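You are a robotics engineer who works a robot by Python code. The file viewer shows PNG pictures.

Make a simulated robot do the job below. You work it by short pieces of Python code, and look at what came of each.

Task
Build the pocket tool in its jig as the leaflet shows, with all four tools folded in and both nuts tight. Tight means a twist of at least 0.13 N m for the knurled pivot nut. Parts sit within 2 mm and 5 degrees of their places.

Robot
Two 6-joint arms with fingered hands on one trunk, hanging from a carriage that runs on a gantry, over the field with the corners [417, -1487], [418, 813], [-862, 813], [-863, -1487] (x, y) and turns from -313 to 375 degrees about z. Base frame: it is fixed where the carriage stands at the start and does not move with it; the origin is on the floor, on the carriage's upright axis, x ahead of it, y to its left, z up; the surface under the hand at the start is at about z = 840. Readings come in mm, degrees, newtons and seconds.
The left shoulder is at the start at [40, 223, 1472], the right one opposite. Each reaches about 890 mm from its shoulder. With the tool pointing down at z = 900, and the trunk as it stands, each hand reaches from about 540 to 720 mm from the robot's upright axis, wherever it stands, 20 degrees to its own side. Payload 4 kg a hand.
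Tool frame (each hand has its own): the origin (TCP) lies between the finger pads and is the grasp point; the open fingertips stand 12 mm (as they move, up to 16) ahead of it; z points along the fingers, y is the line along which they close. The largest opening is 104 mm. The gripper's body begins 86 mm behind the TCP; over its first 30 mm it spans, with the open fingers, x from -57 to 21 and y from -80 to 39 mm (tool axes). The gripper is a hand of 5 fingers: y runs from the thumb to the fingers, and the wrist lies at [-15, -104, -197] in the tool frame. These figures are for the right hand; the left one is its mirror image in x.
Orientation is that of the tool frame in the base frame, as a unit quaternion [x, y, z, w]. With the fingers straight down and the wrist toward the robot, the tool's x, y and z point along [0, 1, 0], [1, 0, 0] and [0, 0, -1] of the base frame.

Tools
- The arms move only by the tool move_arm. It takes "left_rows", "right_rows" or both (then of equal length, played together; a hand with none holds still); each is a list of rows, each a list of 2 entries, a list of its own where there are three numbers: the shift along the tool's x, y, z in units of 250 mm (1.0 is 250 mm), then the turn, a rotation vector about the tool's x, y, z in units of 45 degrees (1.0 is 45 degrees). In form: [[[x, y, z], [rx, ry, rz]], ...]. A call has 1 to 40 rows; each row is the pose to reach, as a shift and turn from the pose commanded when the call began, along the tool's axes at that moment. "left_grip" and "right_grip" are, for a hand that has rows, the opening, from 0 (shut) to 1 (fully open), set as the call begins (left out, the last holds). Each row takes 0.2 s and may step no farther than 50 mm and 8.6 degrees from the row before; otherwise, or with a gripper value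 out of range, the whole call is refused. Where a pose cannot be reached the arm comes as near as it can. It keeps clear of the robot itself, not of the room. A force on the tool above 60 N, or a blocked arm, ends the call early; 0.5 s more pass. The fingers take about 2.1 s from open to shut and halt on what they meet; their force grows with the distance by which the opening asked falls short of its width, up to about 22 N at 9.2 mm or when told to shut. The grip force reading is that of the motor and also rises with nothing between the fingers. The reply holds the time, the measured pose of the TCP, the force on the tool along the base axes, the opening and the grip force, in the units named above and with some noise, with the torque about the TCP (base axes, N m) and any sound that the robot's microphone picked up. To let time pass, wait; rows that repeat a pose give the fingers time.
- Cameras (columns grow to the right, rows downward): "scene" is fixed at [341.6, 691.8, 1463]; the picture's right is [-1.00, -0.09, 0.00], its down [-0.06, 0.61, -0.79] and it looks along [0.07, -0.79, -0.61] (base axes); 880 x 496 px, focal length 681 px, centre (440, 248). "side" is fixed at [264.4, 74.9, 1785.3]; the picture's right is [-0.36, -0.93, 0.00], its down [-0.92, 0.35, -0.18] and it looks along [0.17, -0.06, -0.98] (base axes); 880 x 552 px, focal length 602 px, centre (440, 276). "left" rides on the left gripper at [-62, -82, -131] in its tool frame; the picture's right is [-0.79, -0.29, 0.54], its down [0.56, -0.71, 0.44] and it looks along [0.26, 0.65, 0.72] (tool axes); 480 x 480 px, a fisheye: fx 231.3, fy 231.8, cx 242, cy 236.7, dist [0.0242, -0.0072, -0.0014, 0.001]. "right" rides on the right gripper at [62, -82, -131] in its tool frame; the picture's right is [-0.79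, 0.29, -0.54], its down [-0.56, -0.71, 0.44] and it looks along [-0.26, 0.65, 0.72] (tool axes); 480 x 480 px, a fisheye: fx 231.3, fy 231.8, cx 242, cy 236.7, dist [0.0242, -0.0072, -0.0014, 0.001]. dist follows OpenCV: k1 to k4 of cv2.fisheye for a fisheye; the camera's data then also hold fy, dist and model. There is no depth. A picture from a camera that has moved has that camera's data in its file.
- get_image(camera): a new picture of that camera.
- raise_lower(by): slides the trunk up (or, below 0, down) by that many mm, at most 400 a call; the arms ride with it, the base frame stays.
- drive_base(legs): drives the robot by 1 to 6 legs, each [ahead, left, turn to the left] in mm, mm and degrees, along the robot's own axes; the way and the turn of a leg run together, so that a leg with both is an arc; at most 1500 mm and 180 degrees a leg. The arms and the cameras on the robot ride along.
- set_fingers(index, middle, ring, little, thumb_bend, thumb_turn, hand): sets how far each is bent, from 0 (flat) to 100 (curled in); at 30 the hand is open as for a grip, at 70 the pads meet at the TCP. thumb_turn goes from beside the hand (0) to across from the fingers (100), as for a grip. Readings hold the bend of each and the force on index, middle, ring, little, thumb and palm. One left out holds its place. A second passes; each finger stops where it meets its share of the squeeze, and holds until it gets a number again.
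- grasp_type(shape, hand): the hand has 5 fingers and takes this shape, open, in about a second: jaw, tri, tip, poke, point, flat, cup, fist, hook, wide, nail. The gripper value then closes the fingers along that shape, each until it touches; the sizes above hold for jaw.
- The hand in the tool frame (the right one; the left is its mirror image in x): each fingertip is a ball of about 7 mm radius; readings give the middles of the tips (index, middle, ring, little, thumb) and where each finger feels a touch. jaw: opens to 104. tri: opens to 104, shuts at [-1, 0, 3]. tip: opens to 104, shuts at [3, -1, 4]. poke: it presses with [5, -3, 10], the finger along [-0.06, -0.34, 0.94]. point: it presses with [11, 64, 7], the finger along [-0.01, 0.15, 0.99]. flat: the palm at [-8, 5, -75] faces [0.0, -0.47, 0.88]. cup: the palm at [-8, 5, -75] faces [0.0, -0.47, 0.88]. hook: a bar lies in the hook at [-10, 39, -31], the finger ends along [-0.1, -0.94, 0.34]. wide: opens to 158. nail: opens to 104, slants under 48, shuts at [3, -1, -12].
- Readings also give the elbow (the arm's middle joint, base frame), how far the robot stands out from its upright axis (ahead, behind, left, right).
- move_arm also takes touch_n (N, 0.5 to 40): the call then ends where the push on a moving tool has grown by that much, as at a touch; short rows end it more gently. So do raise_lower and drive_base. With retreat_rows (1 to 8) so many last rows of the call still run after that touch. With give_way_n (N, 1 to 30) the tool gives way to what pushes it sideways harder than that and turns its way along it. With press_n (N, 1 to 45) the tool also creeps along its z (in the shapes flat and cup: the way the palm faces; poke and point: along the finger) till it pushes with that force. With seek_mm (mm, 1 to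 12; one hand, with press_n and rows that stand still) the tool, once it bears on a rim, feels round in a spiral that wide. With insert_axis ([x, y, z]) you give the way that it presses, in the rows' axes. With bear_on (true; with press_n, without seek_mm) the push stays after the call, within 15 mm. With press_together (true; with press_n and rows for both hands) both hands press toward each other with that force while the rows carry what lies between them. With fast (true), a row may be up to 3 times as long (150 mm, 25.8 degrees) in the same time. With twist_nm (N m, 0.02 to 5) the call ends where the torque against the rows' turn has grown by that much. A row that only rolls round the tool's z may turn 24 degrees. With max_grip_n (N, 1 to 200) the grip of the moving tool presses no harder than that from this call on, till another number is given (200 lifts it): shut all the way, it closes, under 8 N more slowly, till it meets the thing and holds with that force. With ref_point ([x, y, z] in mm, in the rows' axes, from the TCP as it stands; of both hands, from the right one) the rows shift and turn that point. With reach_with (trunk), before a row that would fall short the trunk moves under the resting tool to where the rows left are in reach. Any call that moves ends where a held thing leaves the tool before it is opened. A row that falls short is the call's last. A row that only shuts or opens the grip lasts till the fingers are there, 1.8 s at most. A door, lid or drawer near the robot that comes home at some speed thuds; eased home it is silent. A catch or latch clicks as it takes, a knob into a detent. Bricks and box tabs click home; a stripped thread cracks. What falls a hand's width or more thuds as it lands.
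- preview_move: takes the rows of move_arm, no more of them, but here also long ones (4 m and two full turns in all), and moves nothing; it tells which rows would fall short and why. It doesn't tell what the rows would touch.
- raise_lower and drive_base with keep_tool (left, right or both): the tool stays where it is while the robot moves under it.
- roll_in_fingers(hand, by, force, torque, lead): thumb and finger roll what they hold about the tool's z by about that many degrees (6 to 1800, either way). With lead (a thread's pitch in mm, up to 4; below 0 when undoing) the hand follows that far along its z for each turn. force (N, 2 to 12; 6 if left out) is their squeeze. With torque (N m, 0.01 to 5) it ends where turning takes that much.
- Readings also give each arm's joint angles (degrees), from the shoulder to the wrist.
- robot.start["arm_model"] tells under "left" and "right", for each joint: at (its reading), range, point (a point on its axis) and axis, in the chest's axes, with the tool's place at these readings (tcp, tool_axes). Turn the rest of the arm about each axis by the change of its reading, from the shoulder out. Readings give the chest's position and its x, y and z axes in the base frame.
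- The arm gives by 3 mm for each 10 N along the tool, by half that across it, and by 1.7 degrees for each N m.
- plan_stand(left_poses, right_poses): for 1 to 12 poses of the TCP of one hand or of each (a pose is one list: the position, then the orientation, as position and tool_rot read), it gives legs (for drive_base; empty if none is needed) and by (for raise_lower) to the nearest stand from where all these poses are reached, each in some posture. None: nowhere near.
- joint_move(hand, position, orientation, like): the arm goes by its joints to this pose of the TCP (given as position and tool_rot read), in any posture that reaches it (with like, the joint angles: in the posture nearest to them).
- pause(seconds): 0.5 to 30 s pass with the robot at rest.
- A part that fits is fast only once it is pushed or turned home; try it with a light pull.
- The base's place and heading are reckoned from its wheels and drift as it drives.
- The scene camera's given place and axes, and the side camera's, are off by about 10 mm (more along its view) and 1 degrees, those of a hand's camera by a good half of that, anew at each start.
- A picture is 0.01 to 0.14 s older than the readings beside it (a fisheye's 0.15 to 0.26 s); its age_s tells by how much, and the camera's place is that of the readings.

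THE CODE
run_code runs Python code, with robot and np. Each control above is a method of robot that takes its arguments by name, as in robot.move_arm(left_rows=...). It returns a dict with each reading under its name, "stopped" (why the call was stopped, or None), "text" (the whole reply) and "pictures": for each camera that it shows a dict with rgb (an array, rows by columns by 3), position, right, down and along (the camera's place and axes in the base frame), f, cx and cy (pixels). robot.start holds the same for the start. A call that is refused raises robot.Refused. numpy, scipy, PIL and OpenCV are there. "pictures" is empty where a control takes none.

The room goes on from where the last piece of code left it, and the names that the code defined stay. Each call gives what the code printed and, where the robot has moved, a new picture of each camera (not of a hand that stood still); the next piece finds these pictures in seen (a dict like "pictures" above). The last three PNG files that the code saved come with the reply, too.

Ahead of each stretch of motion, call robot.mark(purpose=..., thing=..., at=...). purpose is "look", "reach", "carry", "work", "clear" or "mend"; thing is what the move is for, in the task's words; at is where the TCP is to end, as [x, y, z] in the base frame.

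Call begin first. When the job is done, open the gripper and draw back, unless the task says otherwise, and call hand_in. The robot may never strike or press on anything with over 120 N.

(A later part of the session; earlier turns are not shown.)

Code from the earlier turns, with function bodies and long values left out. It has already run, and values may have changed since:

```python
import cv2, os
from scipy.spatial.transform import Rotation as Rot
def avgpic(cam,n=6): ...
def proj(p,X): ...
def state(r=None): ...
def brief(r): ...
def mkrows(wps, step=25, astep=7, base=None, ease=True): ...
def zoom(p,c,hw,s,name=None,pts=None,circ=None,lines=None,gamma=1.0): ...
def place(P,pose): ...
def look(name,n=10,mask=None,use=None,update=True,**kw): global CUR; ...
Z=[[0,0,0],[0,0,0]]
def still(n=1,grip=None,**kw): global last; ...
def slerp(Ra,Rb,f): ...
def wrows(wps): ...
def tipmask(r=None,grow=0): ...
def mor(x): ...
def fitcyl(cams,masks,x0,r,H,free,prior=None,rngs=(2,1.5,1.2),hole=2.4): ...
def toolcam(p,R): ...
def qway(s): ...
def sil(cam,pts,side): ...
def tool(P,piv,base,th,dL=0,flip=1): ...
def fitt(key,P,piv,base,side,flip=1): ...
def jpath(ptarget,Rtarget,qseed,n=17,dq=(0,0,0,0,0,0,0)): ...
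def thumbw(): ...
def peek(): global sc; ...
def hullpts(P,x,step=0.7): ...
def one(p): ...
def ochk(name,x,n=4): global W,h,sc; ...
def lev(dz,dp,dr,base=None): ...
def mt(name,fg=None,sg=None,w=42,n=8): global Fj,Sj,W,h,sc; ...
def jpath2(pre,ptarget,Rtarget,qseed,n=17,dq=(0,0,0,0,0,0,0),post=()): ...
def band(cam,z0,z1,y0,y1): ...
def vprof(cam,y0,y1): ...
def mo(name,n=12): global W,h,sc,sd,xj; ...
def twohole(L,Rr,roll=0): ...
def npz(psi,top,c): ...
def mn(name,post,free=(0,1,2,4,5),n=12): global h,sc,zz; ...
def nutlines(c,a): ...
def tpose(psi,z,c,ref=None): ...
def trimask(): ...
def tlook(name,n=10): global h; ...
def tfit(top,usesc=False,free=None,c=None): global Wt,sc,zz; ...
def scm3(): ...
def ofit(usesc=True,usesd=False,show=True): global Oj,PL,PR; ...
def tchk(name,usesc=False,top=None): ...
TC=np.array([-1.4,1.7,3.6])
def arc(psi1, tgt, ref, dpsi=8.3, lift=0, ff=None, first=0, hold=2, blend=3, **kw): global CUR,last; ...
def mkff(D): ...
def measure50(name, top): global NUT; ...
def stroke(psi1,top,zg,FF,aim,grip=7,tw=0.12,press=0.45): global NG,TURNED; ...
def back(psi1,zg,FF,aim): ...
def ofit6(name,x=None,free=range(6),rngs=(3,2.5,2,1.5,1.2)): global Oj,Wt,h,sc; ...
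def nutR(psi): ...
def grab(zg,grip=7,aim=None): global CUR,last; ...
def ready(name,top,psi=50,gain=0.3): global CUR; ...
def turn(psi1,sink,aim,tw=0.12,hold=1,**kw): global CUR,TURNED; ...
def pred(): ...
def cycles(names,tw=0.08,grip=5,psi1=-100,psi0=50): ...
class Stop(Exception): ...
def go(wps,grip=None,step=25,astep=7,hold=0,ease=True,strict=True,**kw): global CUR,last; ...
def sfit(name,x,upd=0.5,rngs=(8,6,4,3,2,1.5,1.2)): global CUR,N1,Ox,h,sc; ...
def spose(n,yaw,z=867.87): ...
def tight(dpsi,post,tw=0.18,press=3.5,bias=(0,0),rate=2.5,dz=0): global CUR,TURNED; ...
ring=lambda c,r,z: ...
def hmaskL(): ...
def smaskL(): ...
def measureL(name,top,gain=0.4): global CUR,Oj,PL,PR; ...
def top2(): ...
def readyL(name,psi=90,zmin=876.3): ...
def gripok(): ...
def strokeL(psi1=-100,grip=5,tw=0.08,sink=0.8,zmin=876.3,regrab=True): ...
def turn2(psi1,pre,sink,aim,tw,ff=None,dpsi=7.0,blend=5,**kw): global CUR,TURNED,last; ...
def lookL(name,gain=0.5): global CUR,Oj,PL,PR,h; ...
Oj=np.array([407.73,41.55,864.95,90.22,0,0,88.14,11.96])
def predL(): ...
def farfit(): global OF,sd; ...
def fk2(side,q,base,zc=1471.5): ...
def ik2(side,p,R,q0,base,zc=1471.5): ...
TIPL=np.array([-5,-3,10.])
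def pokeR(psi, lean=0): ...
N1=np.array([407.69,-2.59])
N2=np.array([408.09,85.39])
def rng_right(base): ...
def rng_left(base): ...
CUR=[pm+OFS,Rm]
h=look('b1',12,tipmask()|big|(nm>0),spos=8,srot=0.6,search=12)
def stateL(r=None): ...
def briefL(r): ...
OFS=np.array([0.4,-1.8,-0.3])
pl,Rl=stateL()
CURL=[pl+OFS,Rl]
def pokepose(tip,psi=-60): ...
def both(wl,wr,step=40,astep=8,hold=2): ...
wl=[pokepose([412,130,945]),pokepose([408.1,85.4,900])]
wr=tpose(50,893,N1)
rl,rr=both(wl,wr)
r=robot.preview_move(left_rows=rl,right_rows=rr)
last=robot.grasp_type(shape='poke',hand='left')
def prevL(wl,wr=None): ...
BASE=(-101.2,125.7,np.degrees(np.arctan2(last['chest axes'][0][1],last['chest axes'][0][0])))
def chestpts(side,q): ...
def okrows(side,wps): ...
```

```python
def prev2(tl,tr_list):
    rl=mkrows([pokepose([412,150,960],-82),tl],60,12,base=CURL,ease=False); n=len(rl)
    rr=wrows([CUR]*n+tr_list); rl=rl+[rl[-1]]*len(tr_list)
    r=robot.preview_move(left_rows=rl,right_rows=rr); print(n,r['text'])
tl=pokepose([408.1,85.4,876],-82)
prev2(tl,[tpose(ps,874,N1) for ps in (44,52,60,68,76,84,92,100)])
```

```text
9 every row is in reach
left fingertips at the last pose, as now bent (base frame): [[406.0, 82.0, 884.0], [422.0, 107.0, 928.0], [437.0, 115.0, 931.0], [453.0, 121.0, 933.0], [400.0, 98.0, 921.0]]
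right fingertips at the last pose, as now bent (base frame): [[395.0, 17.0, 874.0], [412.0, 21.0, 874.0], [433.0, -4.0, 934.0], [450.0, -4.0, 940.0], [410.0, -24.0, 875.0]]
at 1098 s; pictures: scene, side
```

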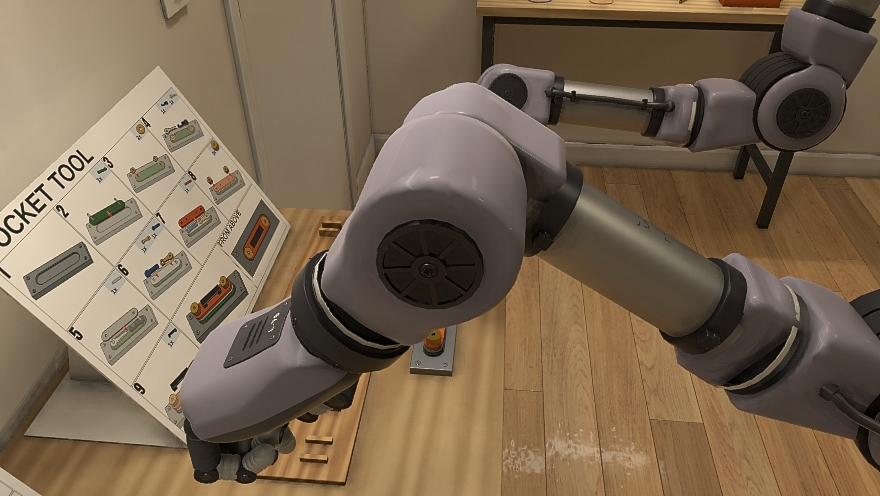

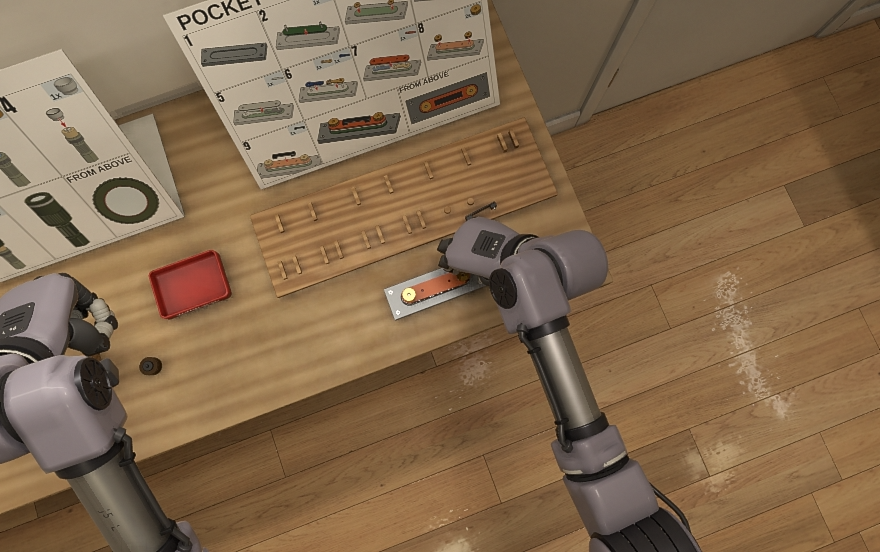

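```python
BALLL=np.array([-5.0,2.2,3.7])
def ballpose(c,psi=-82): R=pokeR(psi); return (np.array(c,float)-R@BALLL,R)
wl=[ballpose([420,230,990],-60),ballpose([410,110,925],-82),ballpose([408.1,85.4,897],-82)]
wr=tpose(52,890,N1)
rl,rr=both(wl,wr,step=42,astep=8); print(len(rl))
r=robot.preview_move(left_rows=rl,right_rows=rr); print(r['text'])
if r['text'].startswith('every row'):
    last=robot.move_arm(left_rows=rl,right_rows=rr); brief(last); briefL(last)
    if not last['stopped']: CURL=list(wl[-1]); CUR=list(wr)
```

```text
15
every row is in reach
left fingertips at the last pose, as now bent (base frame): [[405.0, 85.0, 898.0], [421.0, 110.0, 941.0], [436.0, 118.0, 945.0], [452.0, 124.0, 946.0], [399.0, 101.0, 935.0]]
right fingertips at the last pose, as now bent (base frame): [[412.0, 20.0, 890.0], [426.0, 11.0, 890.0], [422.0, -22.0, 950.0], [432.0, -34.0, 956.0], [391.0, -18.0, 891.0]]
t 1101.8 pos [406.4  -0.6 894.8] rpy [ 0.36  0.37 51.83] F [0.3, -1.0, 0.7] [0.38, 0.25, -0.27] T [-0.01, 0.02, 0.01] w 29.5 gf 0.2 ff [0.1, 0.0, 0.1, 0.1, 0.0, 0.0] stopped None
   tips [6.9, 21.7, 3.4] [0.0, -21.7, 3.1] q [13.2, -8.8, 0.0, 77.9, 21.2, -69.2, -56.1]
   >> left joints allow a turn about the tool's z of: [20.0, -10.0]
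   >> right joints allow a turn about the tool's z of: [10.0, -70.0]
  L pos [410.2  91.  899.2] tip [404.71  89.65 889.1 ] F [-0.8, -0.1, 0.3] [-0.21, -0.1, -0.54] T [0.0, -0.02, 0.0] ff [0.0, 0.0, 0.0, 0.0, 0.1, 0.1] q [27.5, -11.9, 0.0, 51.2, 47.9, -72.8, -87.5] touch None
at 1102 s; pictures: scene, right, left, side
```

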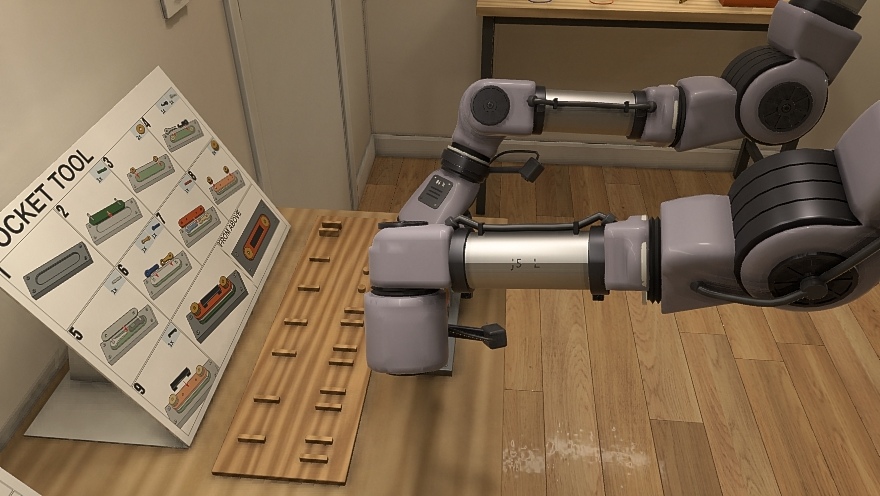

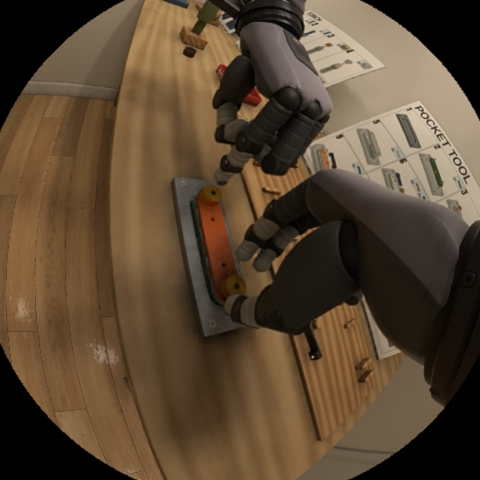

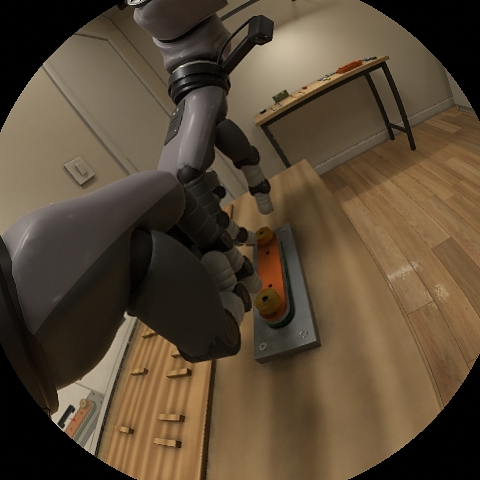

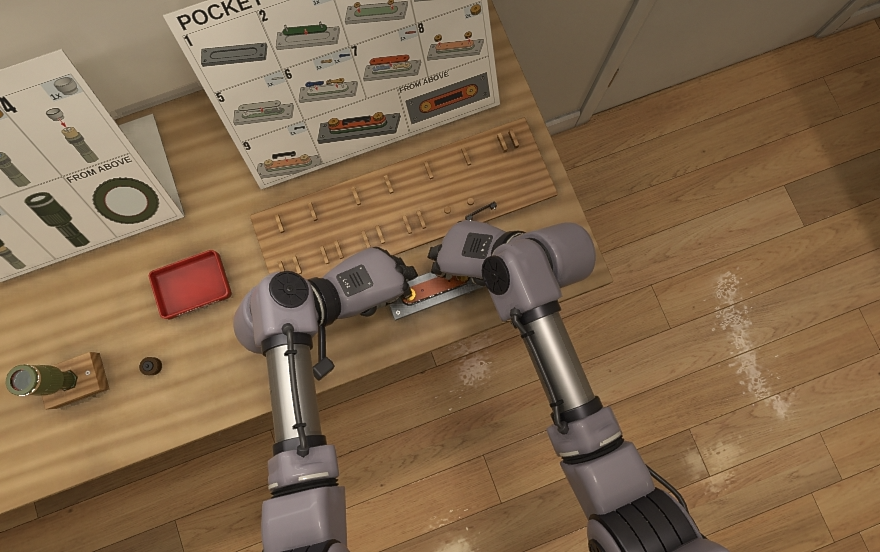

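```python
def lmask():
    m=np.zeros((480,480),np.uint8)
    cam=toolcam(CUR[0],CUR[1]); pl,Rl=CURL
    P=[pl+Rl@np.array([x,y,z]) for x,y,z in [(-14,10,8),(4,10,8),(-14,-8,8),(4,-8,8)]+[(x,y,z) for x in (-25,60) for y in (-55,43) for z in (-30,-130)]]
    u=proj(cam,np.array(P)); cv2.fillConvexPoly(m,cv2.convexHull(np.round(u).astype(np.int32)),1); return m>0
def tlook(name,n=10,spos=3,srot=0.25,**kw):
    global h
    nm=np.zeros((480,480),np.uint8); cv2.circle(nm,(243,280),20,1,-1)
    big=cv2.dilate(trimask().astype(np.uint8),np.ones((9,9),np.uint8))>0
    h=look(name,n,tipmask()|big|(nm>0)|lmask(),spos=spos,srot=srot,**kw); return h
tlook('b2',12); pm,Rm=state(); print('seen-meas',CUR[0]-pm,np.degrees(Rot.from_matrix(CUR[1]@Rm.T).as_rotvec()))
pl,Rl=stateL(); ball=pl+Rl@BALLL+OFS; print('ball by readings',ball)
z2,L2=fitcyl([h],[None],np.r_[N2,875.9,0,0,0],9.66,10.9,[0,1],hole=2.47,rngs=(2.5,2,1.5,1.2))
zoom(h,(220,185),(40,35),10,'a.png',gamma=0.6,circ=[(ball,7)],lines=L2)
pl_=avgpic('left',12); pl_['position']=np.array(pl_['position'])+OFS
zoom(pl_,(255,290),(45,45),9,'b.png',gamma=0.55,circ=[(ball,7)],lines=L2)
```

```text
loc d [-0.23  0.06  1.11 -0.11  0.02  0.11] sd [0.57 0.6  0.27] n 309 med 0.18 tool [406.51  -1.96 893.62] [ 0.2   0.57 51.91]
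   seen - expected [0.97 1.1  0.02] [-0.33  0.51 -0.09]
seen-meas [ 0.11 -1.36 -1.18] [-0.26 -0.    0.09]
ball by readings [405.93  85.21 896.49]
cyl [407.67  84.77 875.9    0.     0.     0.     9.66  10.9    2.47] sd [0.08 0.08] [(109, 0.18)]
at 1102 s; pictures: a.png, b.png
```

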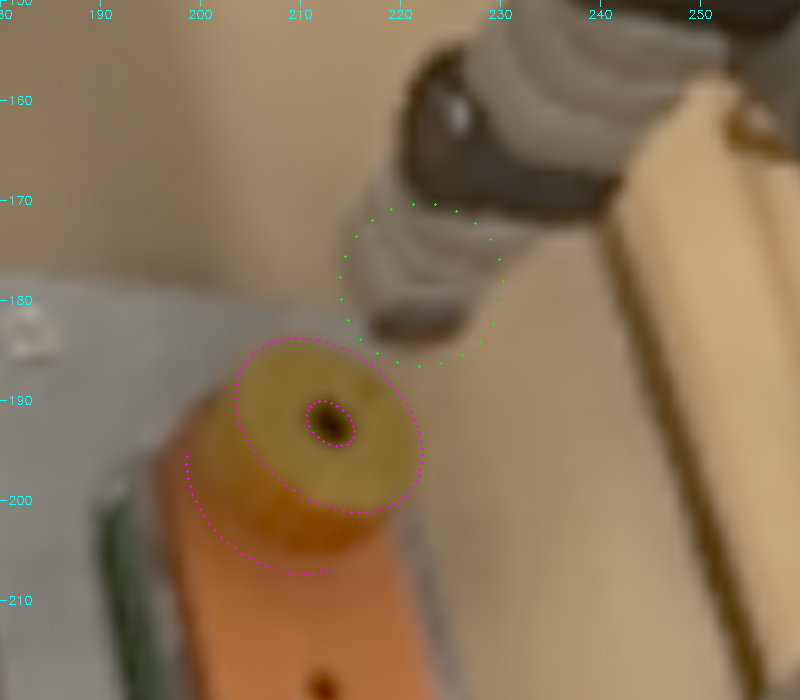

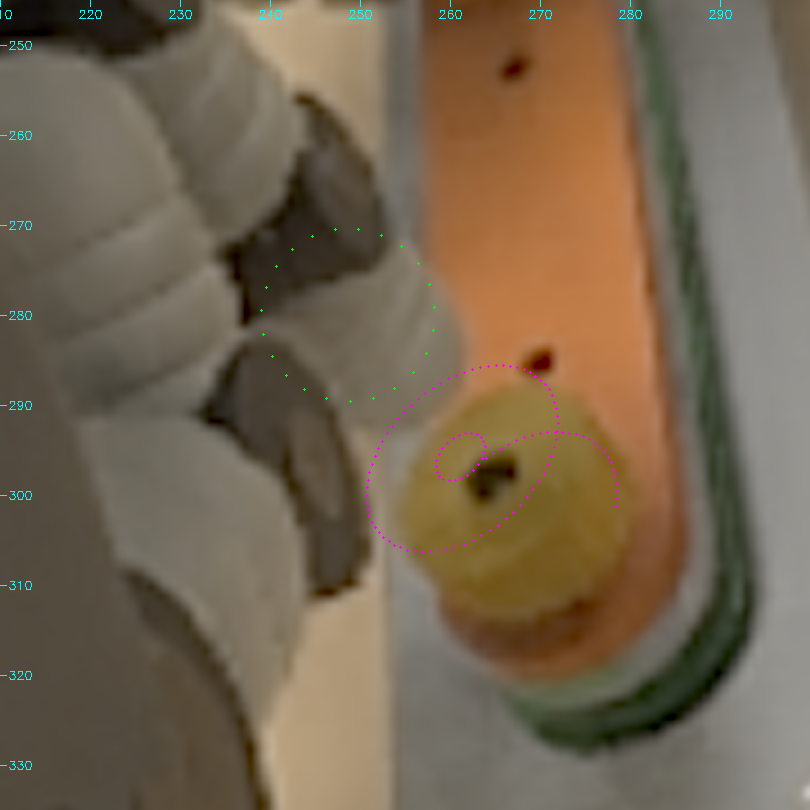

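```python
def wrowsL(wps): return [[(CURL[1].T@(np.array(p)-CURL[0])/250).tolist(),(np.degrees(Rot.from_matrix(CURL[1].T@R).as_rotvec())/45).tolist()] for p,R in wps]
OFS=np.array([0.2,-1.6,-0.8])
b0=np.array([405.9,86.3,896.8]); CURL=[b0-CURL[1]@BALLL,CURL[1]]
robot.mark(purpose='work',thing='pocket tool held down in the jig at the tight left nut',at=(ballpose([407.9,85.2,882.6])[0]).tolist())
wps=[ballpose(c) for c in ([406.9,85.7,893],[407.9,85.2,888.5],[407.9,85.2,885.5],[407.9,85.2,884.0])]
last=robot.move_arm(left_rows=wrowsL(wps),touch_n=3); briefL(last); print(last['stopped'])
last=robot.move_arm(left_rows=[Z]*5,press_n=12,bear_on=True); brief(last); briefL(last)
pl,Rl=stateL(); print('ball',pl+Rl@np.array(last['left_fingertips'][0])+OFS,last['left_fingertips'][0])
```

```text
L pos [413.8  89.  887.4] tip [408.32  87.63 877.3 ] F [0.4, 0.1, -0.7]  T [-0.01, -0.03, -0.02] ff [0.0, 0.1, 0.0, 0.1, 0.0, 0.0] q [30.3, -11.5, 0.0, 44.0, 49.8, -69.8, -90.9] touch None
None
t 1104.3 pos [406.6  -0.8 894.8] rpy [ 0.21  0.44 51.83] F [0.3, 0.6, 1.0] [0.03, -0.27, -0.28] T [0.01, 0.02, 0.01] w 29.5 gf 0.1 ff [0.0, 0.0, 0.1, 0.1, 0.0, 0.0] stopped None
   tips [6.9, 21.7, 3.4] [0.0, -21.7, 3.1] q [13.2, -8.8, 0.0, 77.9, 21.2, -69.2, -56.1]
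   >> left joints allow a turn about the tool's z of: [0.0, -10.0]
  L pos [413.7  89.5 884.1] tip [408.15  88.17 874.03] F [-2.2, 0.3, 7.7] [-3.94, 0.78, 11.28] T [-0.05, 0.06, -0.01] ff [7.9, 0.1, 0.0, 0.0, 0.0, 0.1] q [31.5, -11.3, 0.0, 41.6, 50.4, -69.3, -92.0] touch [[-5.5, 2.6, 10.6], None, None, None, None]
ball [408.56  86.14 881.6 ] [-5.4, 0.3, 2.3]
at 1104 s; pictures: scene, left, side
```

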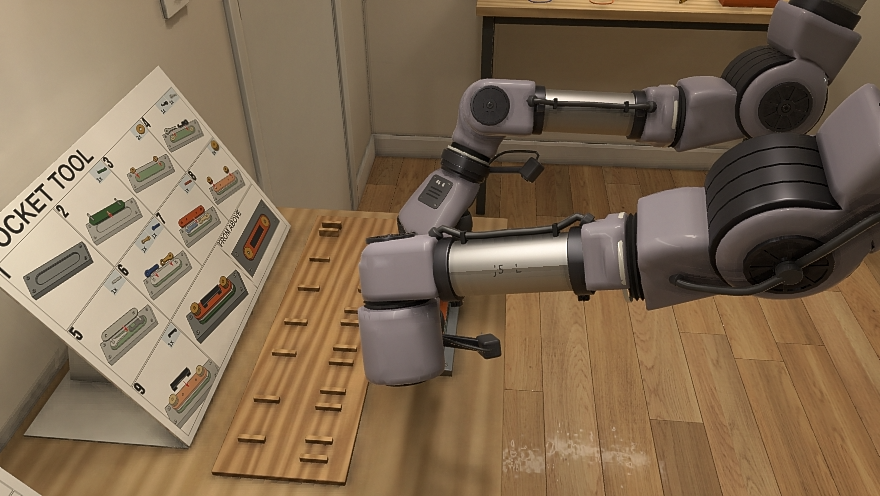

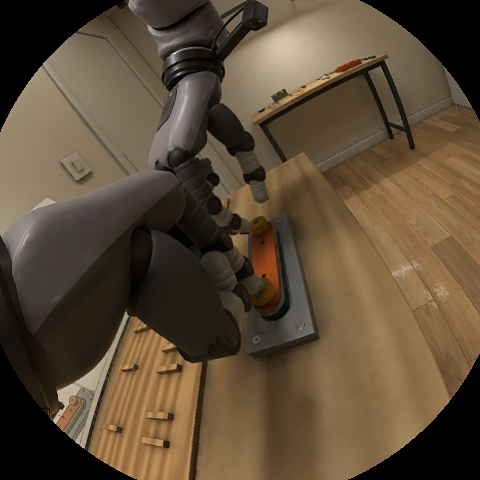

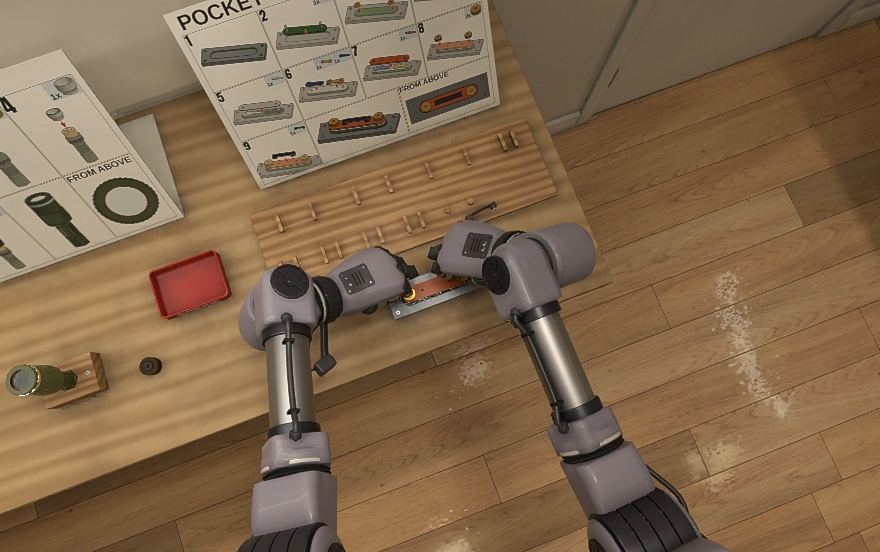

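```python
last=robot.pause(seconds=0.6); briefL(last); print(last['left_fingertips'][0])
tlook('b3',12,update=False); 
pl,Rl=stateL(); ball=pl+Rl@np.array(last['left_fingertips'][0])+OFS
z2,L2=fitcyl([h],[lmask()|trimask()],np.r_[N2,875.9,0,0,0],9.66,7.97,[0,1],hole=2.47,rngs=(2.5,2,1.5,1.2))
z1,L1=fitcyl([h],[trimask()],np.r_[N1,876.2,0,0,0],9.66,7.97,[0,1],hole=2.47,rngs=(2.5,2,1.5,1.2))
zoom(h,(222,240),(60,80),6,'a.png',gamma=0.6,circ=[(ball,7)],lines=L2+L1)
pl_=avgpic('left',12)
zoom(pl_,(262,275),(50,70),7,'b.png',gamma=0.55)
```

```text
L pos [414.   89.  883.3] tip [408.48  87.66 873.21] F [-4.2, 0.8, 15.4] [-2.46, 0.26, 9.14] T [-0.09, 0.12, -0.07] ff [13.6, 0.0, 0.1, 0.0, 0.0, 0.0] q [31.9, -11.3, 0.0, 40.8, 50.7, -69.0, -92.4] touch [[-6.3, 2.3, 9.5], None, None, None, None]
[-5.0, -0.7, 2.9]
loc d [-0.35  0.04  0.82 -0.07 -0.06  0.07] sd [0.56 0.63 0.28] n 300 med 0.20 tool [406.63  -2.2  893.99] [ 0.14  0.53 51.82]
   seen - expected [ 0.12 -0.24  0.38] [-0.   -0.07 -0.09]
cyl [408.45  84.62 875.9    0.     0.     0.     9.66   7.97   2.47] sd [0.1 0.1] [(102, 0.35)]
cyl [407.67  -2.8  876.2    0.     0.     0.     9.66   7.97   2.47] sd [0.06 0.07] [(93, 0.14)]
at 1105 s; pictures: scene, side, a.png, b.png
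```

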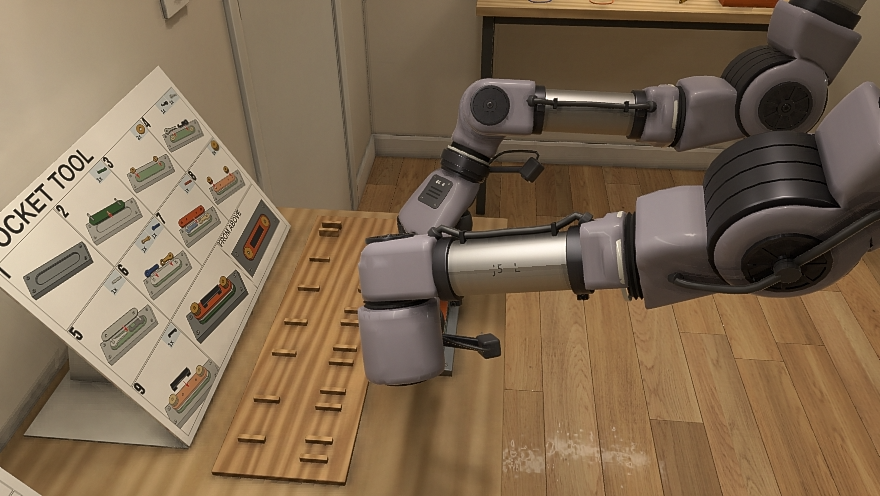

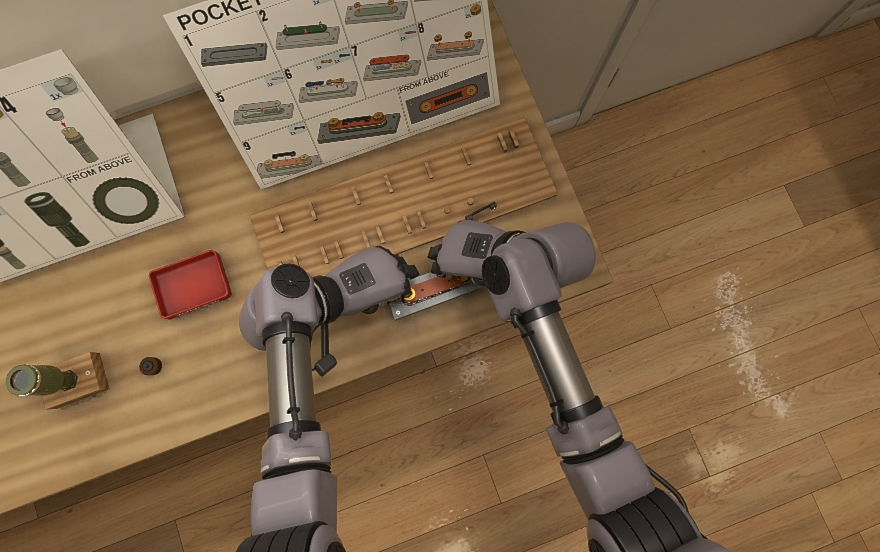

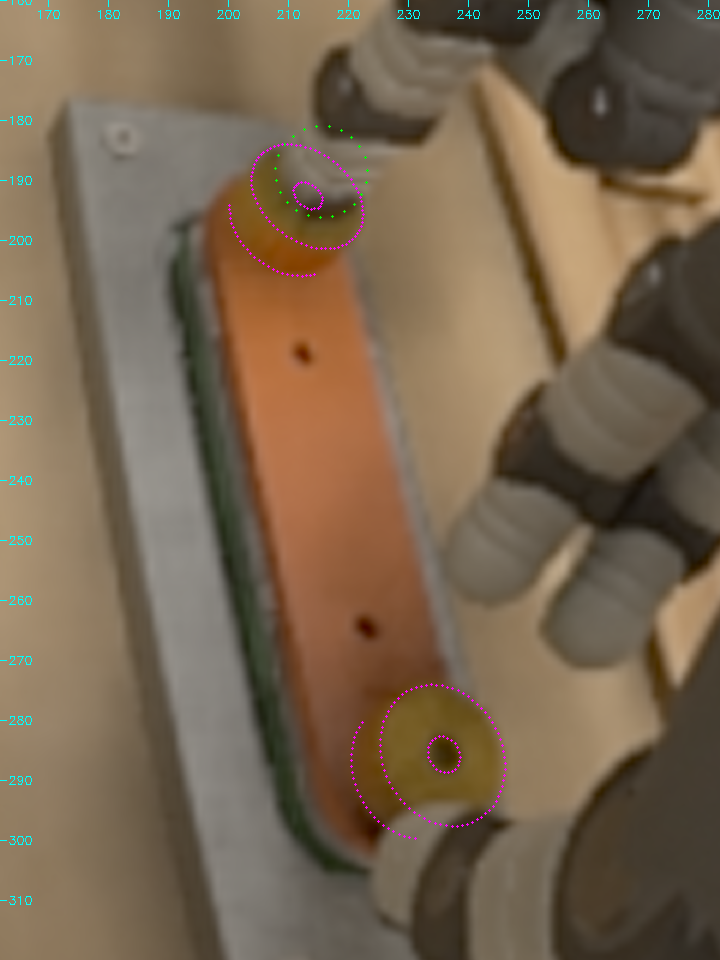

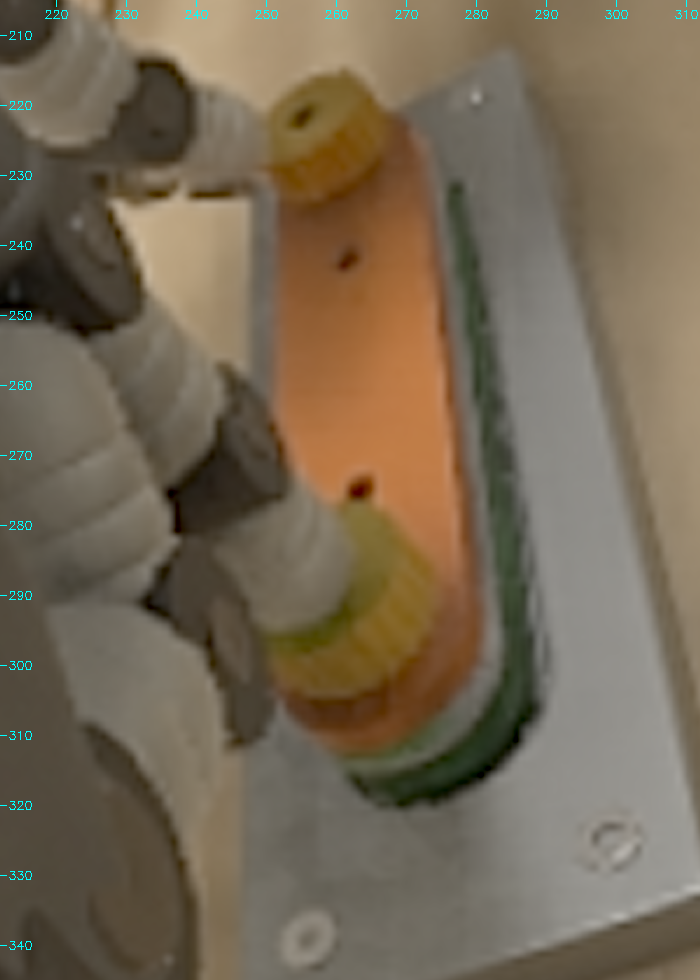

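```python
def shiftL(d,n=3,**kw):
    global last,CURL
    R=CURL[1]; row=[(R.T@np.array(d,float)/250).tolist(),[0,0,0]]
    last=robot.move_arm(left_rows=[row]*n,**kw); briefL(last); print(last['stopped'],last['left_fingertips'][0])
shiftL([-1.3,0,0],4)
```

```text
L pos [415.5  89.4 884.3] tip [410.    88.07 874.2 ] F [-0.6, 1.9, 11.7] [-0.8, 0.63, 10.97] T [-0.06, 0.1, 0.0] ff [11.0, 0.0, 0.0, 0.0, 0.0, 0.0] q [31.3, -11.3, 0.0, 42.0, 50.4, -69.2, -92.0] touch [[-5.9, 3.0, 11.6], None, None, None, None]
None [-5.4, 1.3, 2.6]
at 1106 s; pictures: scene, side
```

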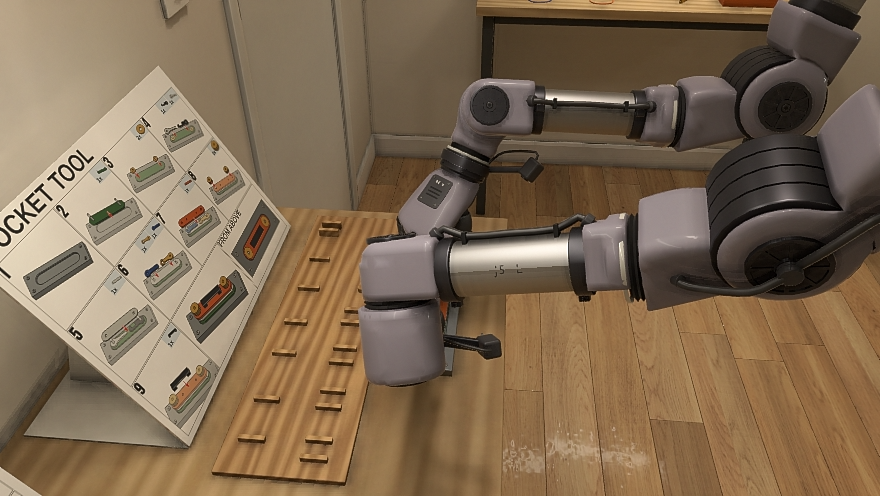

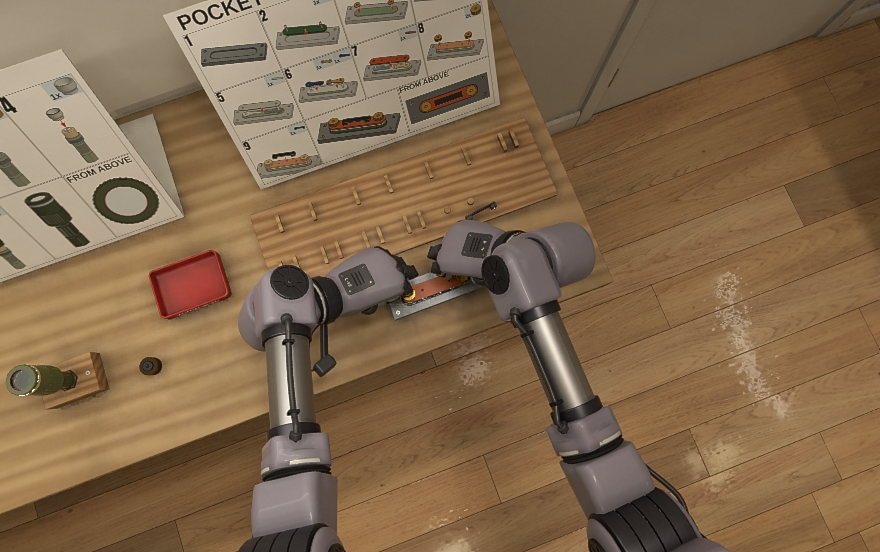

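```python
def check2(name,show=True):
    global z1,z2,pl_
    tlook(name,12,update=False); 
    pl,Rl=stateL(); ball=pl+Rl@np.array(last['left_fingertips'][0])+OFS
    z1,L1=fitcyl([h],[trimask()],np.r_[N1,876.2,0,0,0],9.66,7.97,[0,1],hole=2.47,rngs=(3.5,2.5,2,1.5,1.2))
    a=np.array([[0,0]]); O=np.array([407.9,41.4,864.95,89.75,0,0])
    if show:
        u=proj(h,[408,41,868]); zoom(h,(round(u[0]),round(u[1])),(60,80),6,'a.png',gamma=0.6,circ=[(ball,7)],lines=[place(mor(O)[0],O)]+L1)
        pl_=avgpic('left',12); zoom(pl_,(262,275),(50,70),7,'b.png',gamma=0.55)
check2('b4')
```

```text
loc d [ 0.42 -0.11  0.95 -0.07 -0.09  0.03] sd [0.54 0.61 0.27] n 312 med 0.20 tool [406.76  -2.12 894.35] [ 0.14  0.42 51.87]
   seen - expected [ 0.25 -0.16  0.73] [ 0.09 -0.14 -0.05]
cyl [407.69  -2.74 876.2    0.     0.     0.     9.66   7.97   2.47] sd [0.06 0.07] [(94, 0.13)]
Traceback (most recent call last):
  File "code430", line 10, in <module>
    check2('b4')
    ~~~~~~^^^^^^
  File "code430", line 8, in check2
    u=proj(h,[408,41,868]); zoom(h,(round(u[0]),round(u[1])),(60,80),6,'a.png',gamma=0.6,circ=[(ball,7)],lines=[place(mor(O)[0],O)]+L1)
                                                                                                                      ~~~^^^
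  File "code167", line 13, in mor
    a=plateholes(x); a=withhole(a,1.7,(-22,0)); return withhole(a,1.7,(22,0))
  File "code118", line 2, in plateholes
    P,N=stadium(x[6],x[7]);
                ~^^^
IndexError: index 6 is out of bounds for axis 0 with size 6
at 1109 s; pictures: none, as the robot has not moved
```

```python
print(Oj)
def check2(name,show=True):
    global z1,z2,pl_
    tlook(name,12,update=False); 
    pl,Rl=stateL(); ball=pl+Rl@np.array(last['left_fingertips'][0])+OFS
    z1,L1=fitcyl([h],[trimask()],np.r_[N1,876.2,0,0,0],9.66,7.97,[0,1],hole=2.47,rngs=(3.5,2.5,2,1.5,1.2))
    O=Oj.copy(); O[:6]=[407.9,41.4,864.95,89.75,0,0]
    if show:
        u=proj(h,[408,41,868]); zoom(h,(round(u[0]),round(u[1])),(60,80),6,'a.png',gamma=0.6,circ=[(ball,7)],lines=[place(mor(O)[0],O)]+L1)
        pl_=avgpic('left',12); zoom(pl_,(262,275),(50,70),7,'b.png',gamma=0.55)
check2('b4')
```

```text
[407.66  43.73 864.95  90.37   0.     0.    88.14  11.96]
loc d [ 0.35 -0.17  0.92 -0.07 -0.11  0.03] sd [0.53 0.61 0.27] n 312 med 0.20 tool [406.74  -2.07 894.39] [ 0.13  0.4  51.86]
   seen - expected [ 0.23 -0.11  0.77] [ 0.09 -0.16 -0.06]
cyl [407.69  -2.76 876.2    0.     0.     0.     9.66   7.97   2.47] sd [0.06 0.07] [(94, 0.12)]
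at 1109 s; pictures: a.png, b.png
```

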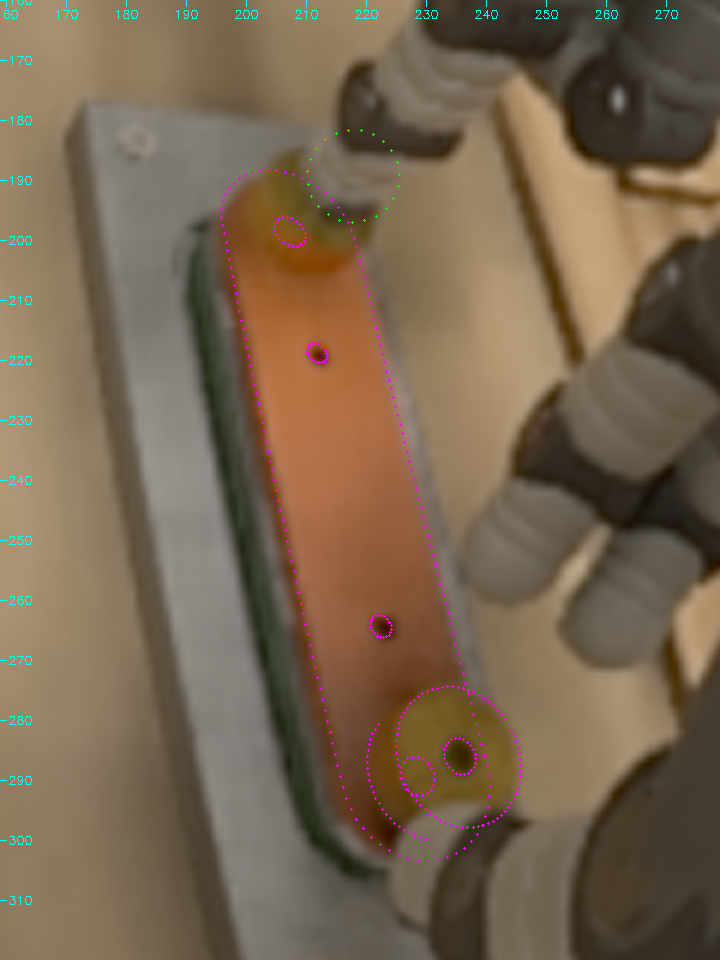

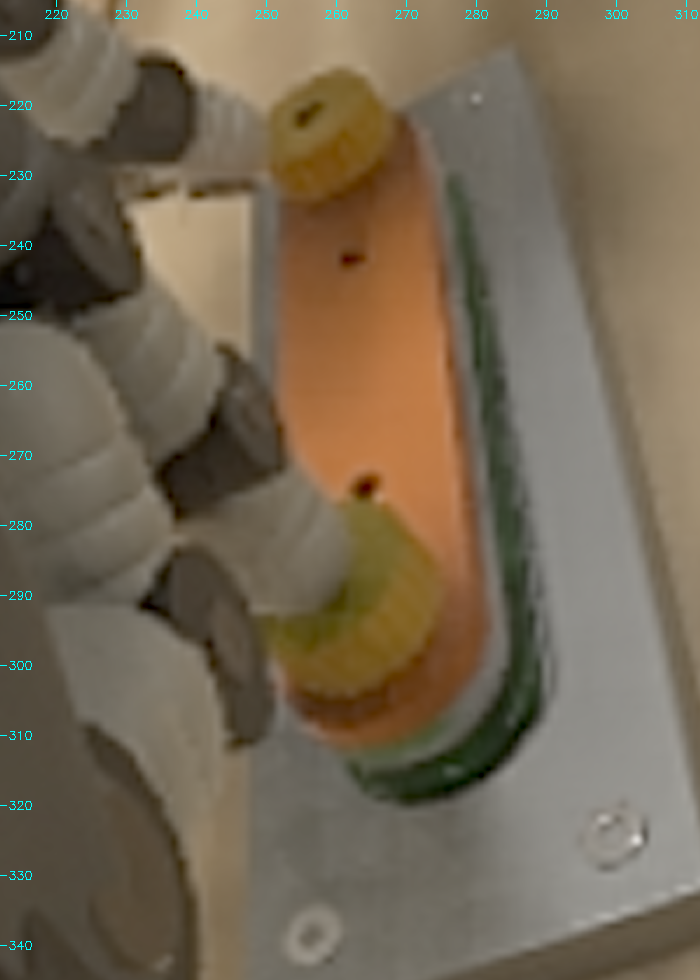

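```python
CUR[0]=CUR[0]+[0.2,-0.15,0.5]; POST='R'; N1=np.array([407.69,-2.7]); PR=np.r_[N1,872.5]; NUT=PR.copy()
robot.mark(purpose='reach',thing='right pivot nut',at=tpose(90,875,N1)[0].tolist())
arc(90,[N1[0],N1[1],875.6],TC,blend=1.5); briefL(last)
assert not last['stopped']
E=[CUR[0].copy(),CUR[1].copy()]
tlook('b5',12); pm,Rm=state(); print('seen-meas',CUR[0]-pm,'centre',CUR[0]+CUR[1]@TC)
tfit(876.25,c=N1)
O=Oj.copy(); O[:6]=[407.9,41.4,864.95,89.75,0,0]
zoom(h,(255,240),(70,80),5,'b.png',gamma=0.6,lines=[place(mor(O)[0],O)])
```

```text
t 1112.1 pos [404.8  -3.2 878.9] rpy [-0.23  0.   90.  ] F [0.1, 0.0, -0.4] [-0.05, -0.02, 0.08] T [-0.02, 0.02, -0.02] w 29.5 gf 0.0 ff [0.0, 0.0, 0.0, 0.0, 0.0, 0.0] stopped None
   tips [6.9, 21.7, 3.4] [0.0, -21.7, 3.1] q [27.0, -5.2, 0.0, 56.2, 32.8, -83.4, -92.5]
   >> right joints allow a turn about the tool's z of: [50.0, -20.0]
  L pos [413.8  86.7 885.5] tip [408.32  85.34 875.4 ] F [-1.1, -3.7, 10.0] [-0.12, -3.89, 10.21] T [-0.04, 0.06, 0.0] ff [10.6, 0.0, 0.0, 0.0, 0.0, 0.0] q [31.3, -11.5, 0.0, 41.8, 50.4, -69.1, -92.0] touch [[-5.1, -1.6, 8.6], None, None, None, None]
loc d [-1.05  1.81 -0.39 -0.08 -0.18  0.05] sd [0.62 0.53 0.44] n 245 med 0.19 tool [406.05  -3.58 879.05] [-0.32 -0.17 89.97]
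   seen - expected [-0.24  0.82 -0.15] [ 0.17 -0.32 -0.03]
seen-meas [ 1.25 -0.38  0.15] centre [407.47  -1.87 875.46]
cyl [407.11  -1.59 876.25   0.     0.     0.     9.66   7.97   2.47] sd [0.06 0.06] [(104, 0.19)]
   tips-nut [[-7.9, 20.7, -0.6], [9.1, 20.8, -0.5], [-1.1, -22.7, -0.4]] nut in tool [-1.04  1.98  2.81]
at 1112 s; pictures: scene, right, left, side, a.png, b.png
```

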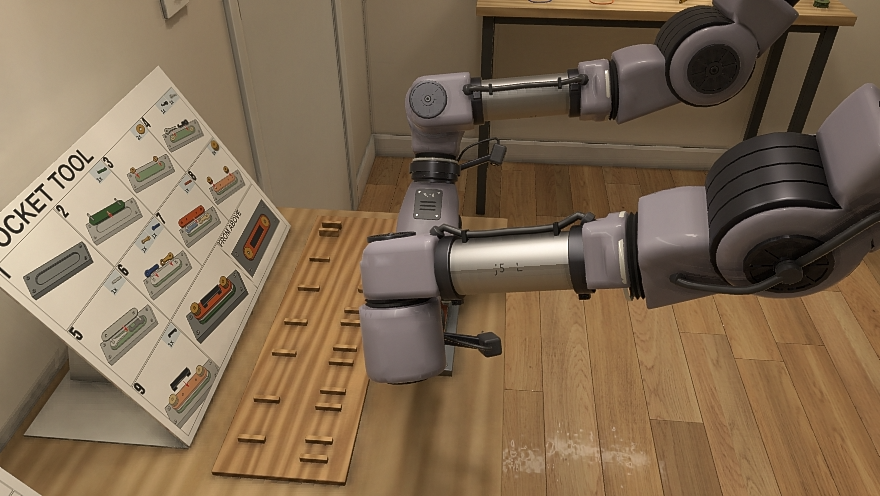

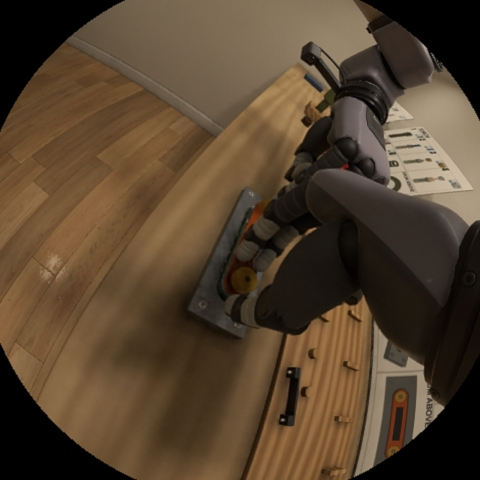

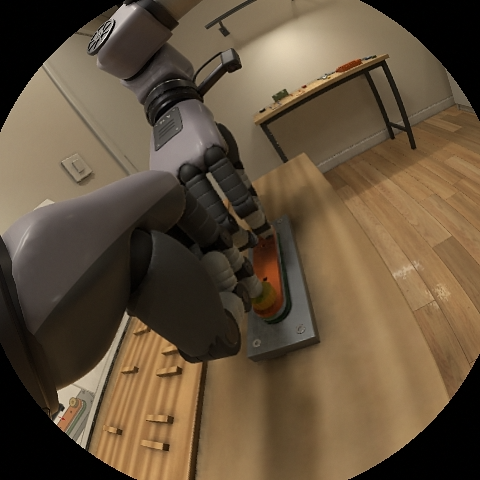

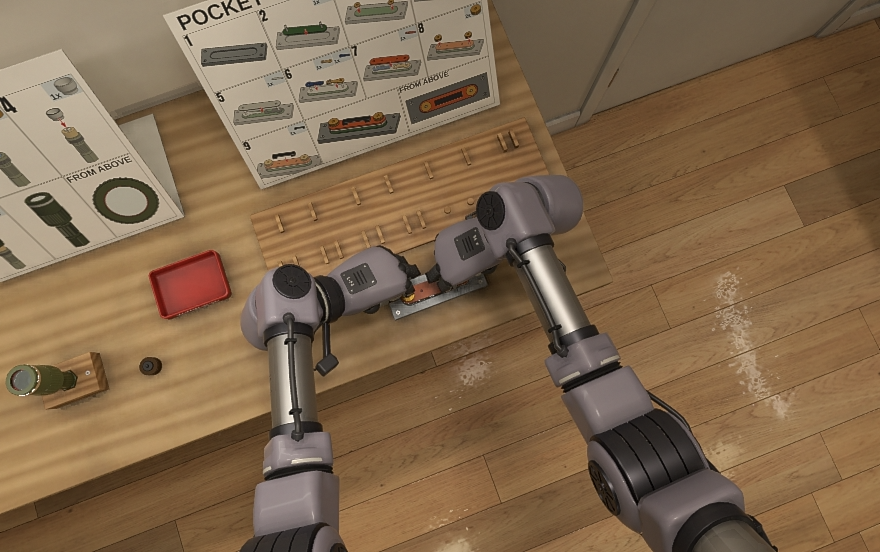

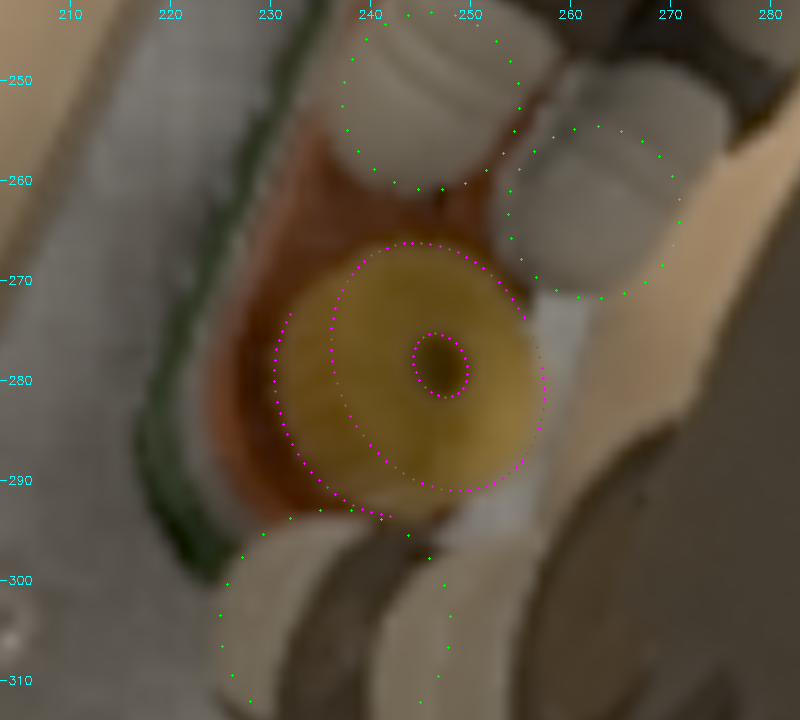

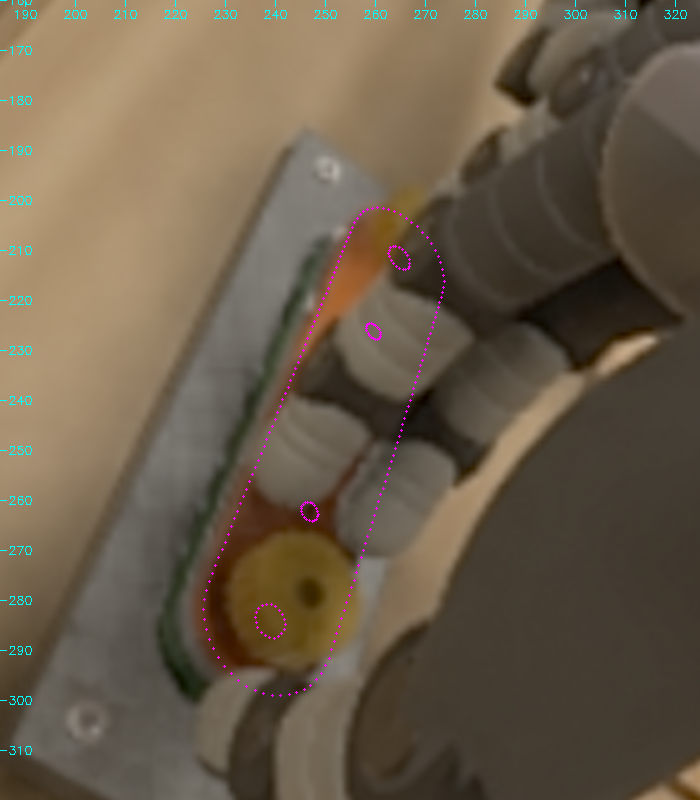

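```python
robot.mark(purpose='work',thing='right pivot nut (screw down and tighten)',at=tpose(42,874,N1)[0].tolist())
aim=np.array([407.2,-1.7]); TURNED=0
CUR[0]=CUR[0]-0.4*np.array([-0.24,0.82,-0.15]); aim=aim-0.4*np.array([-0.24,0.82])
grab(874.6,12,aim); briefL(last)
if not gripok(): still(1)
print(gripok(),last['right_finger forces'])
```

```text
t 1113.4 pos [404.7  -2.  878.1] rpy [ 0.34 -0.11 90.  ] F [0.0, 1.0, 1.0] [0.02, 1.21, 0.32] T [0.04, 0.0, -0.01] w 14.6 gf 7.5 ff [3.6, 2.1, 0.0, 0.0, 4.1, 0.1] stopped None
   tips [7.0, 11.7, 3.8] [-0.2, -13.5, 2.3] q [27.4, -5.2, 0.0, 55.4, 32.7, -83.4, -92.4]
   >> right joints allow a turn about the tool's z of: [50.0, -20.0]
   tips [-10.4, 14.9, 2.7] touch [[2.1, 7.9, 3.6], [-7.3, 11.0, 3.1], None, None, [0.4, -7.8, 2.5]]
  L pos [413.8  86.6 885.6] tip [408.3   85.24 875.51] F [-1.1, -3.8, 10.3] [-0.13, -4.57, 10.31] T [-0.03, 0.09, 0.0] ff [10.4, 0.0, 0.0, 0.0, 0.0, 0.1] q [31.3, -11.5, 0.0, 41.8, 50.4, -69.0, -92.0] touch [[-5.4, -3.6, 9.0], None, None, None, None]
True [3.6, 2.1, 0.0, 0.0, 4.1, 0.1]
at 1113 s; pictures: scene, right, side
```

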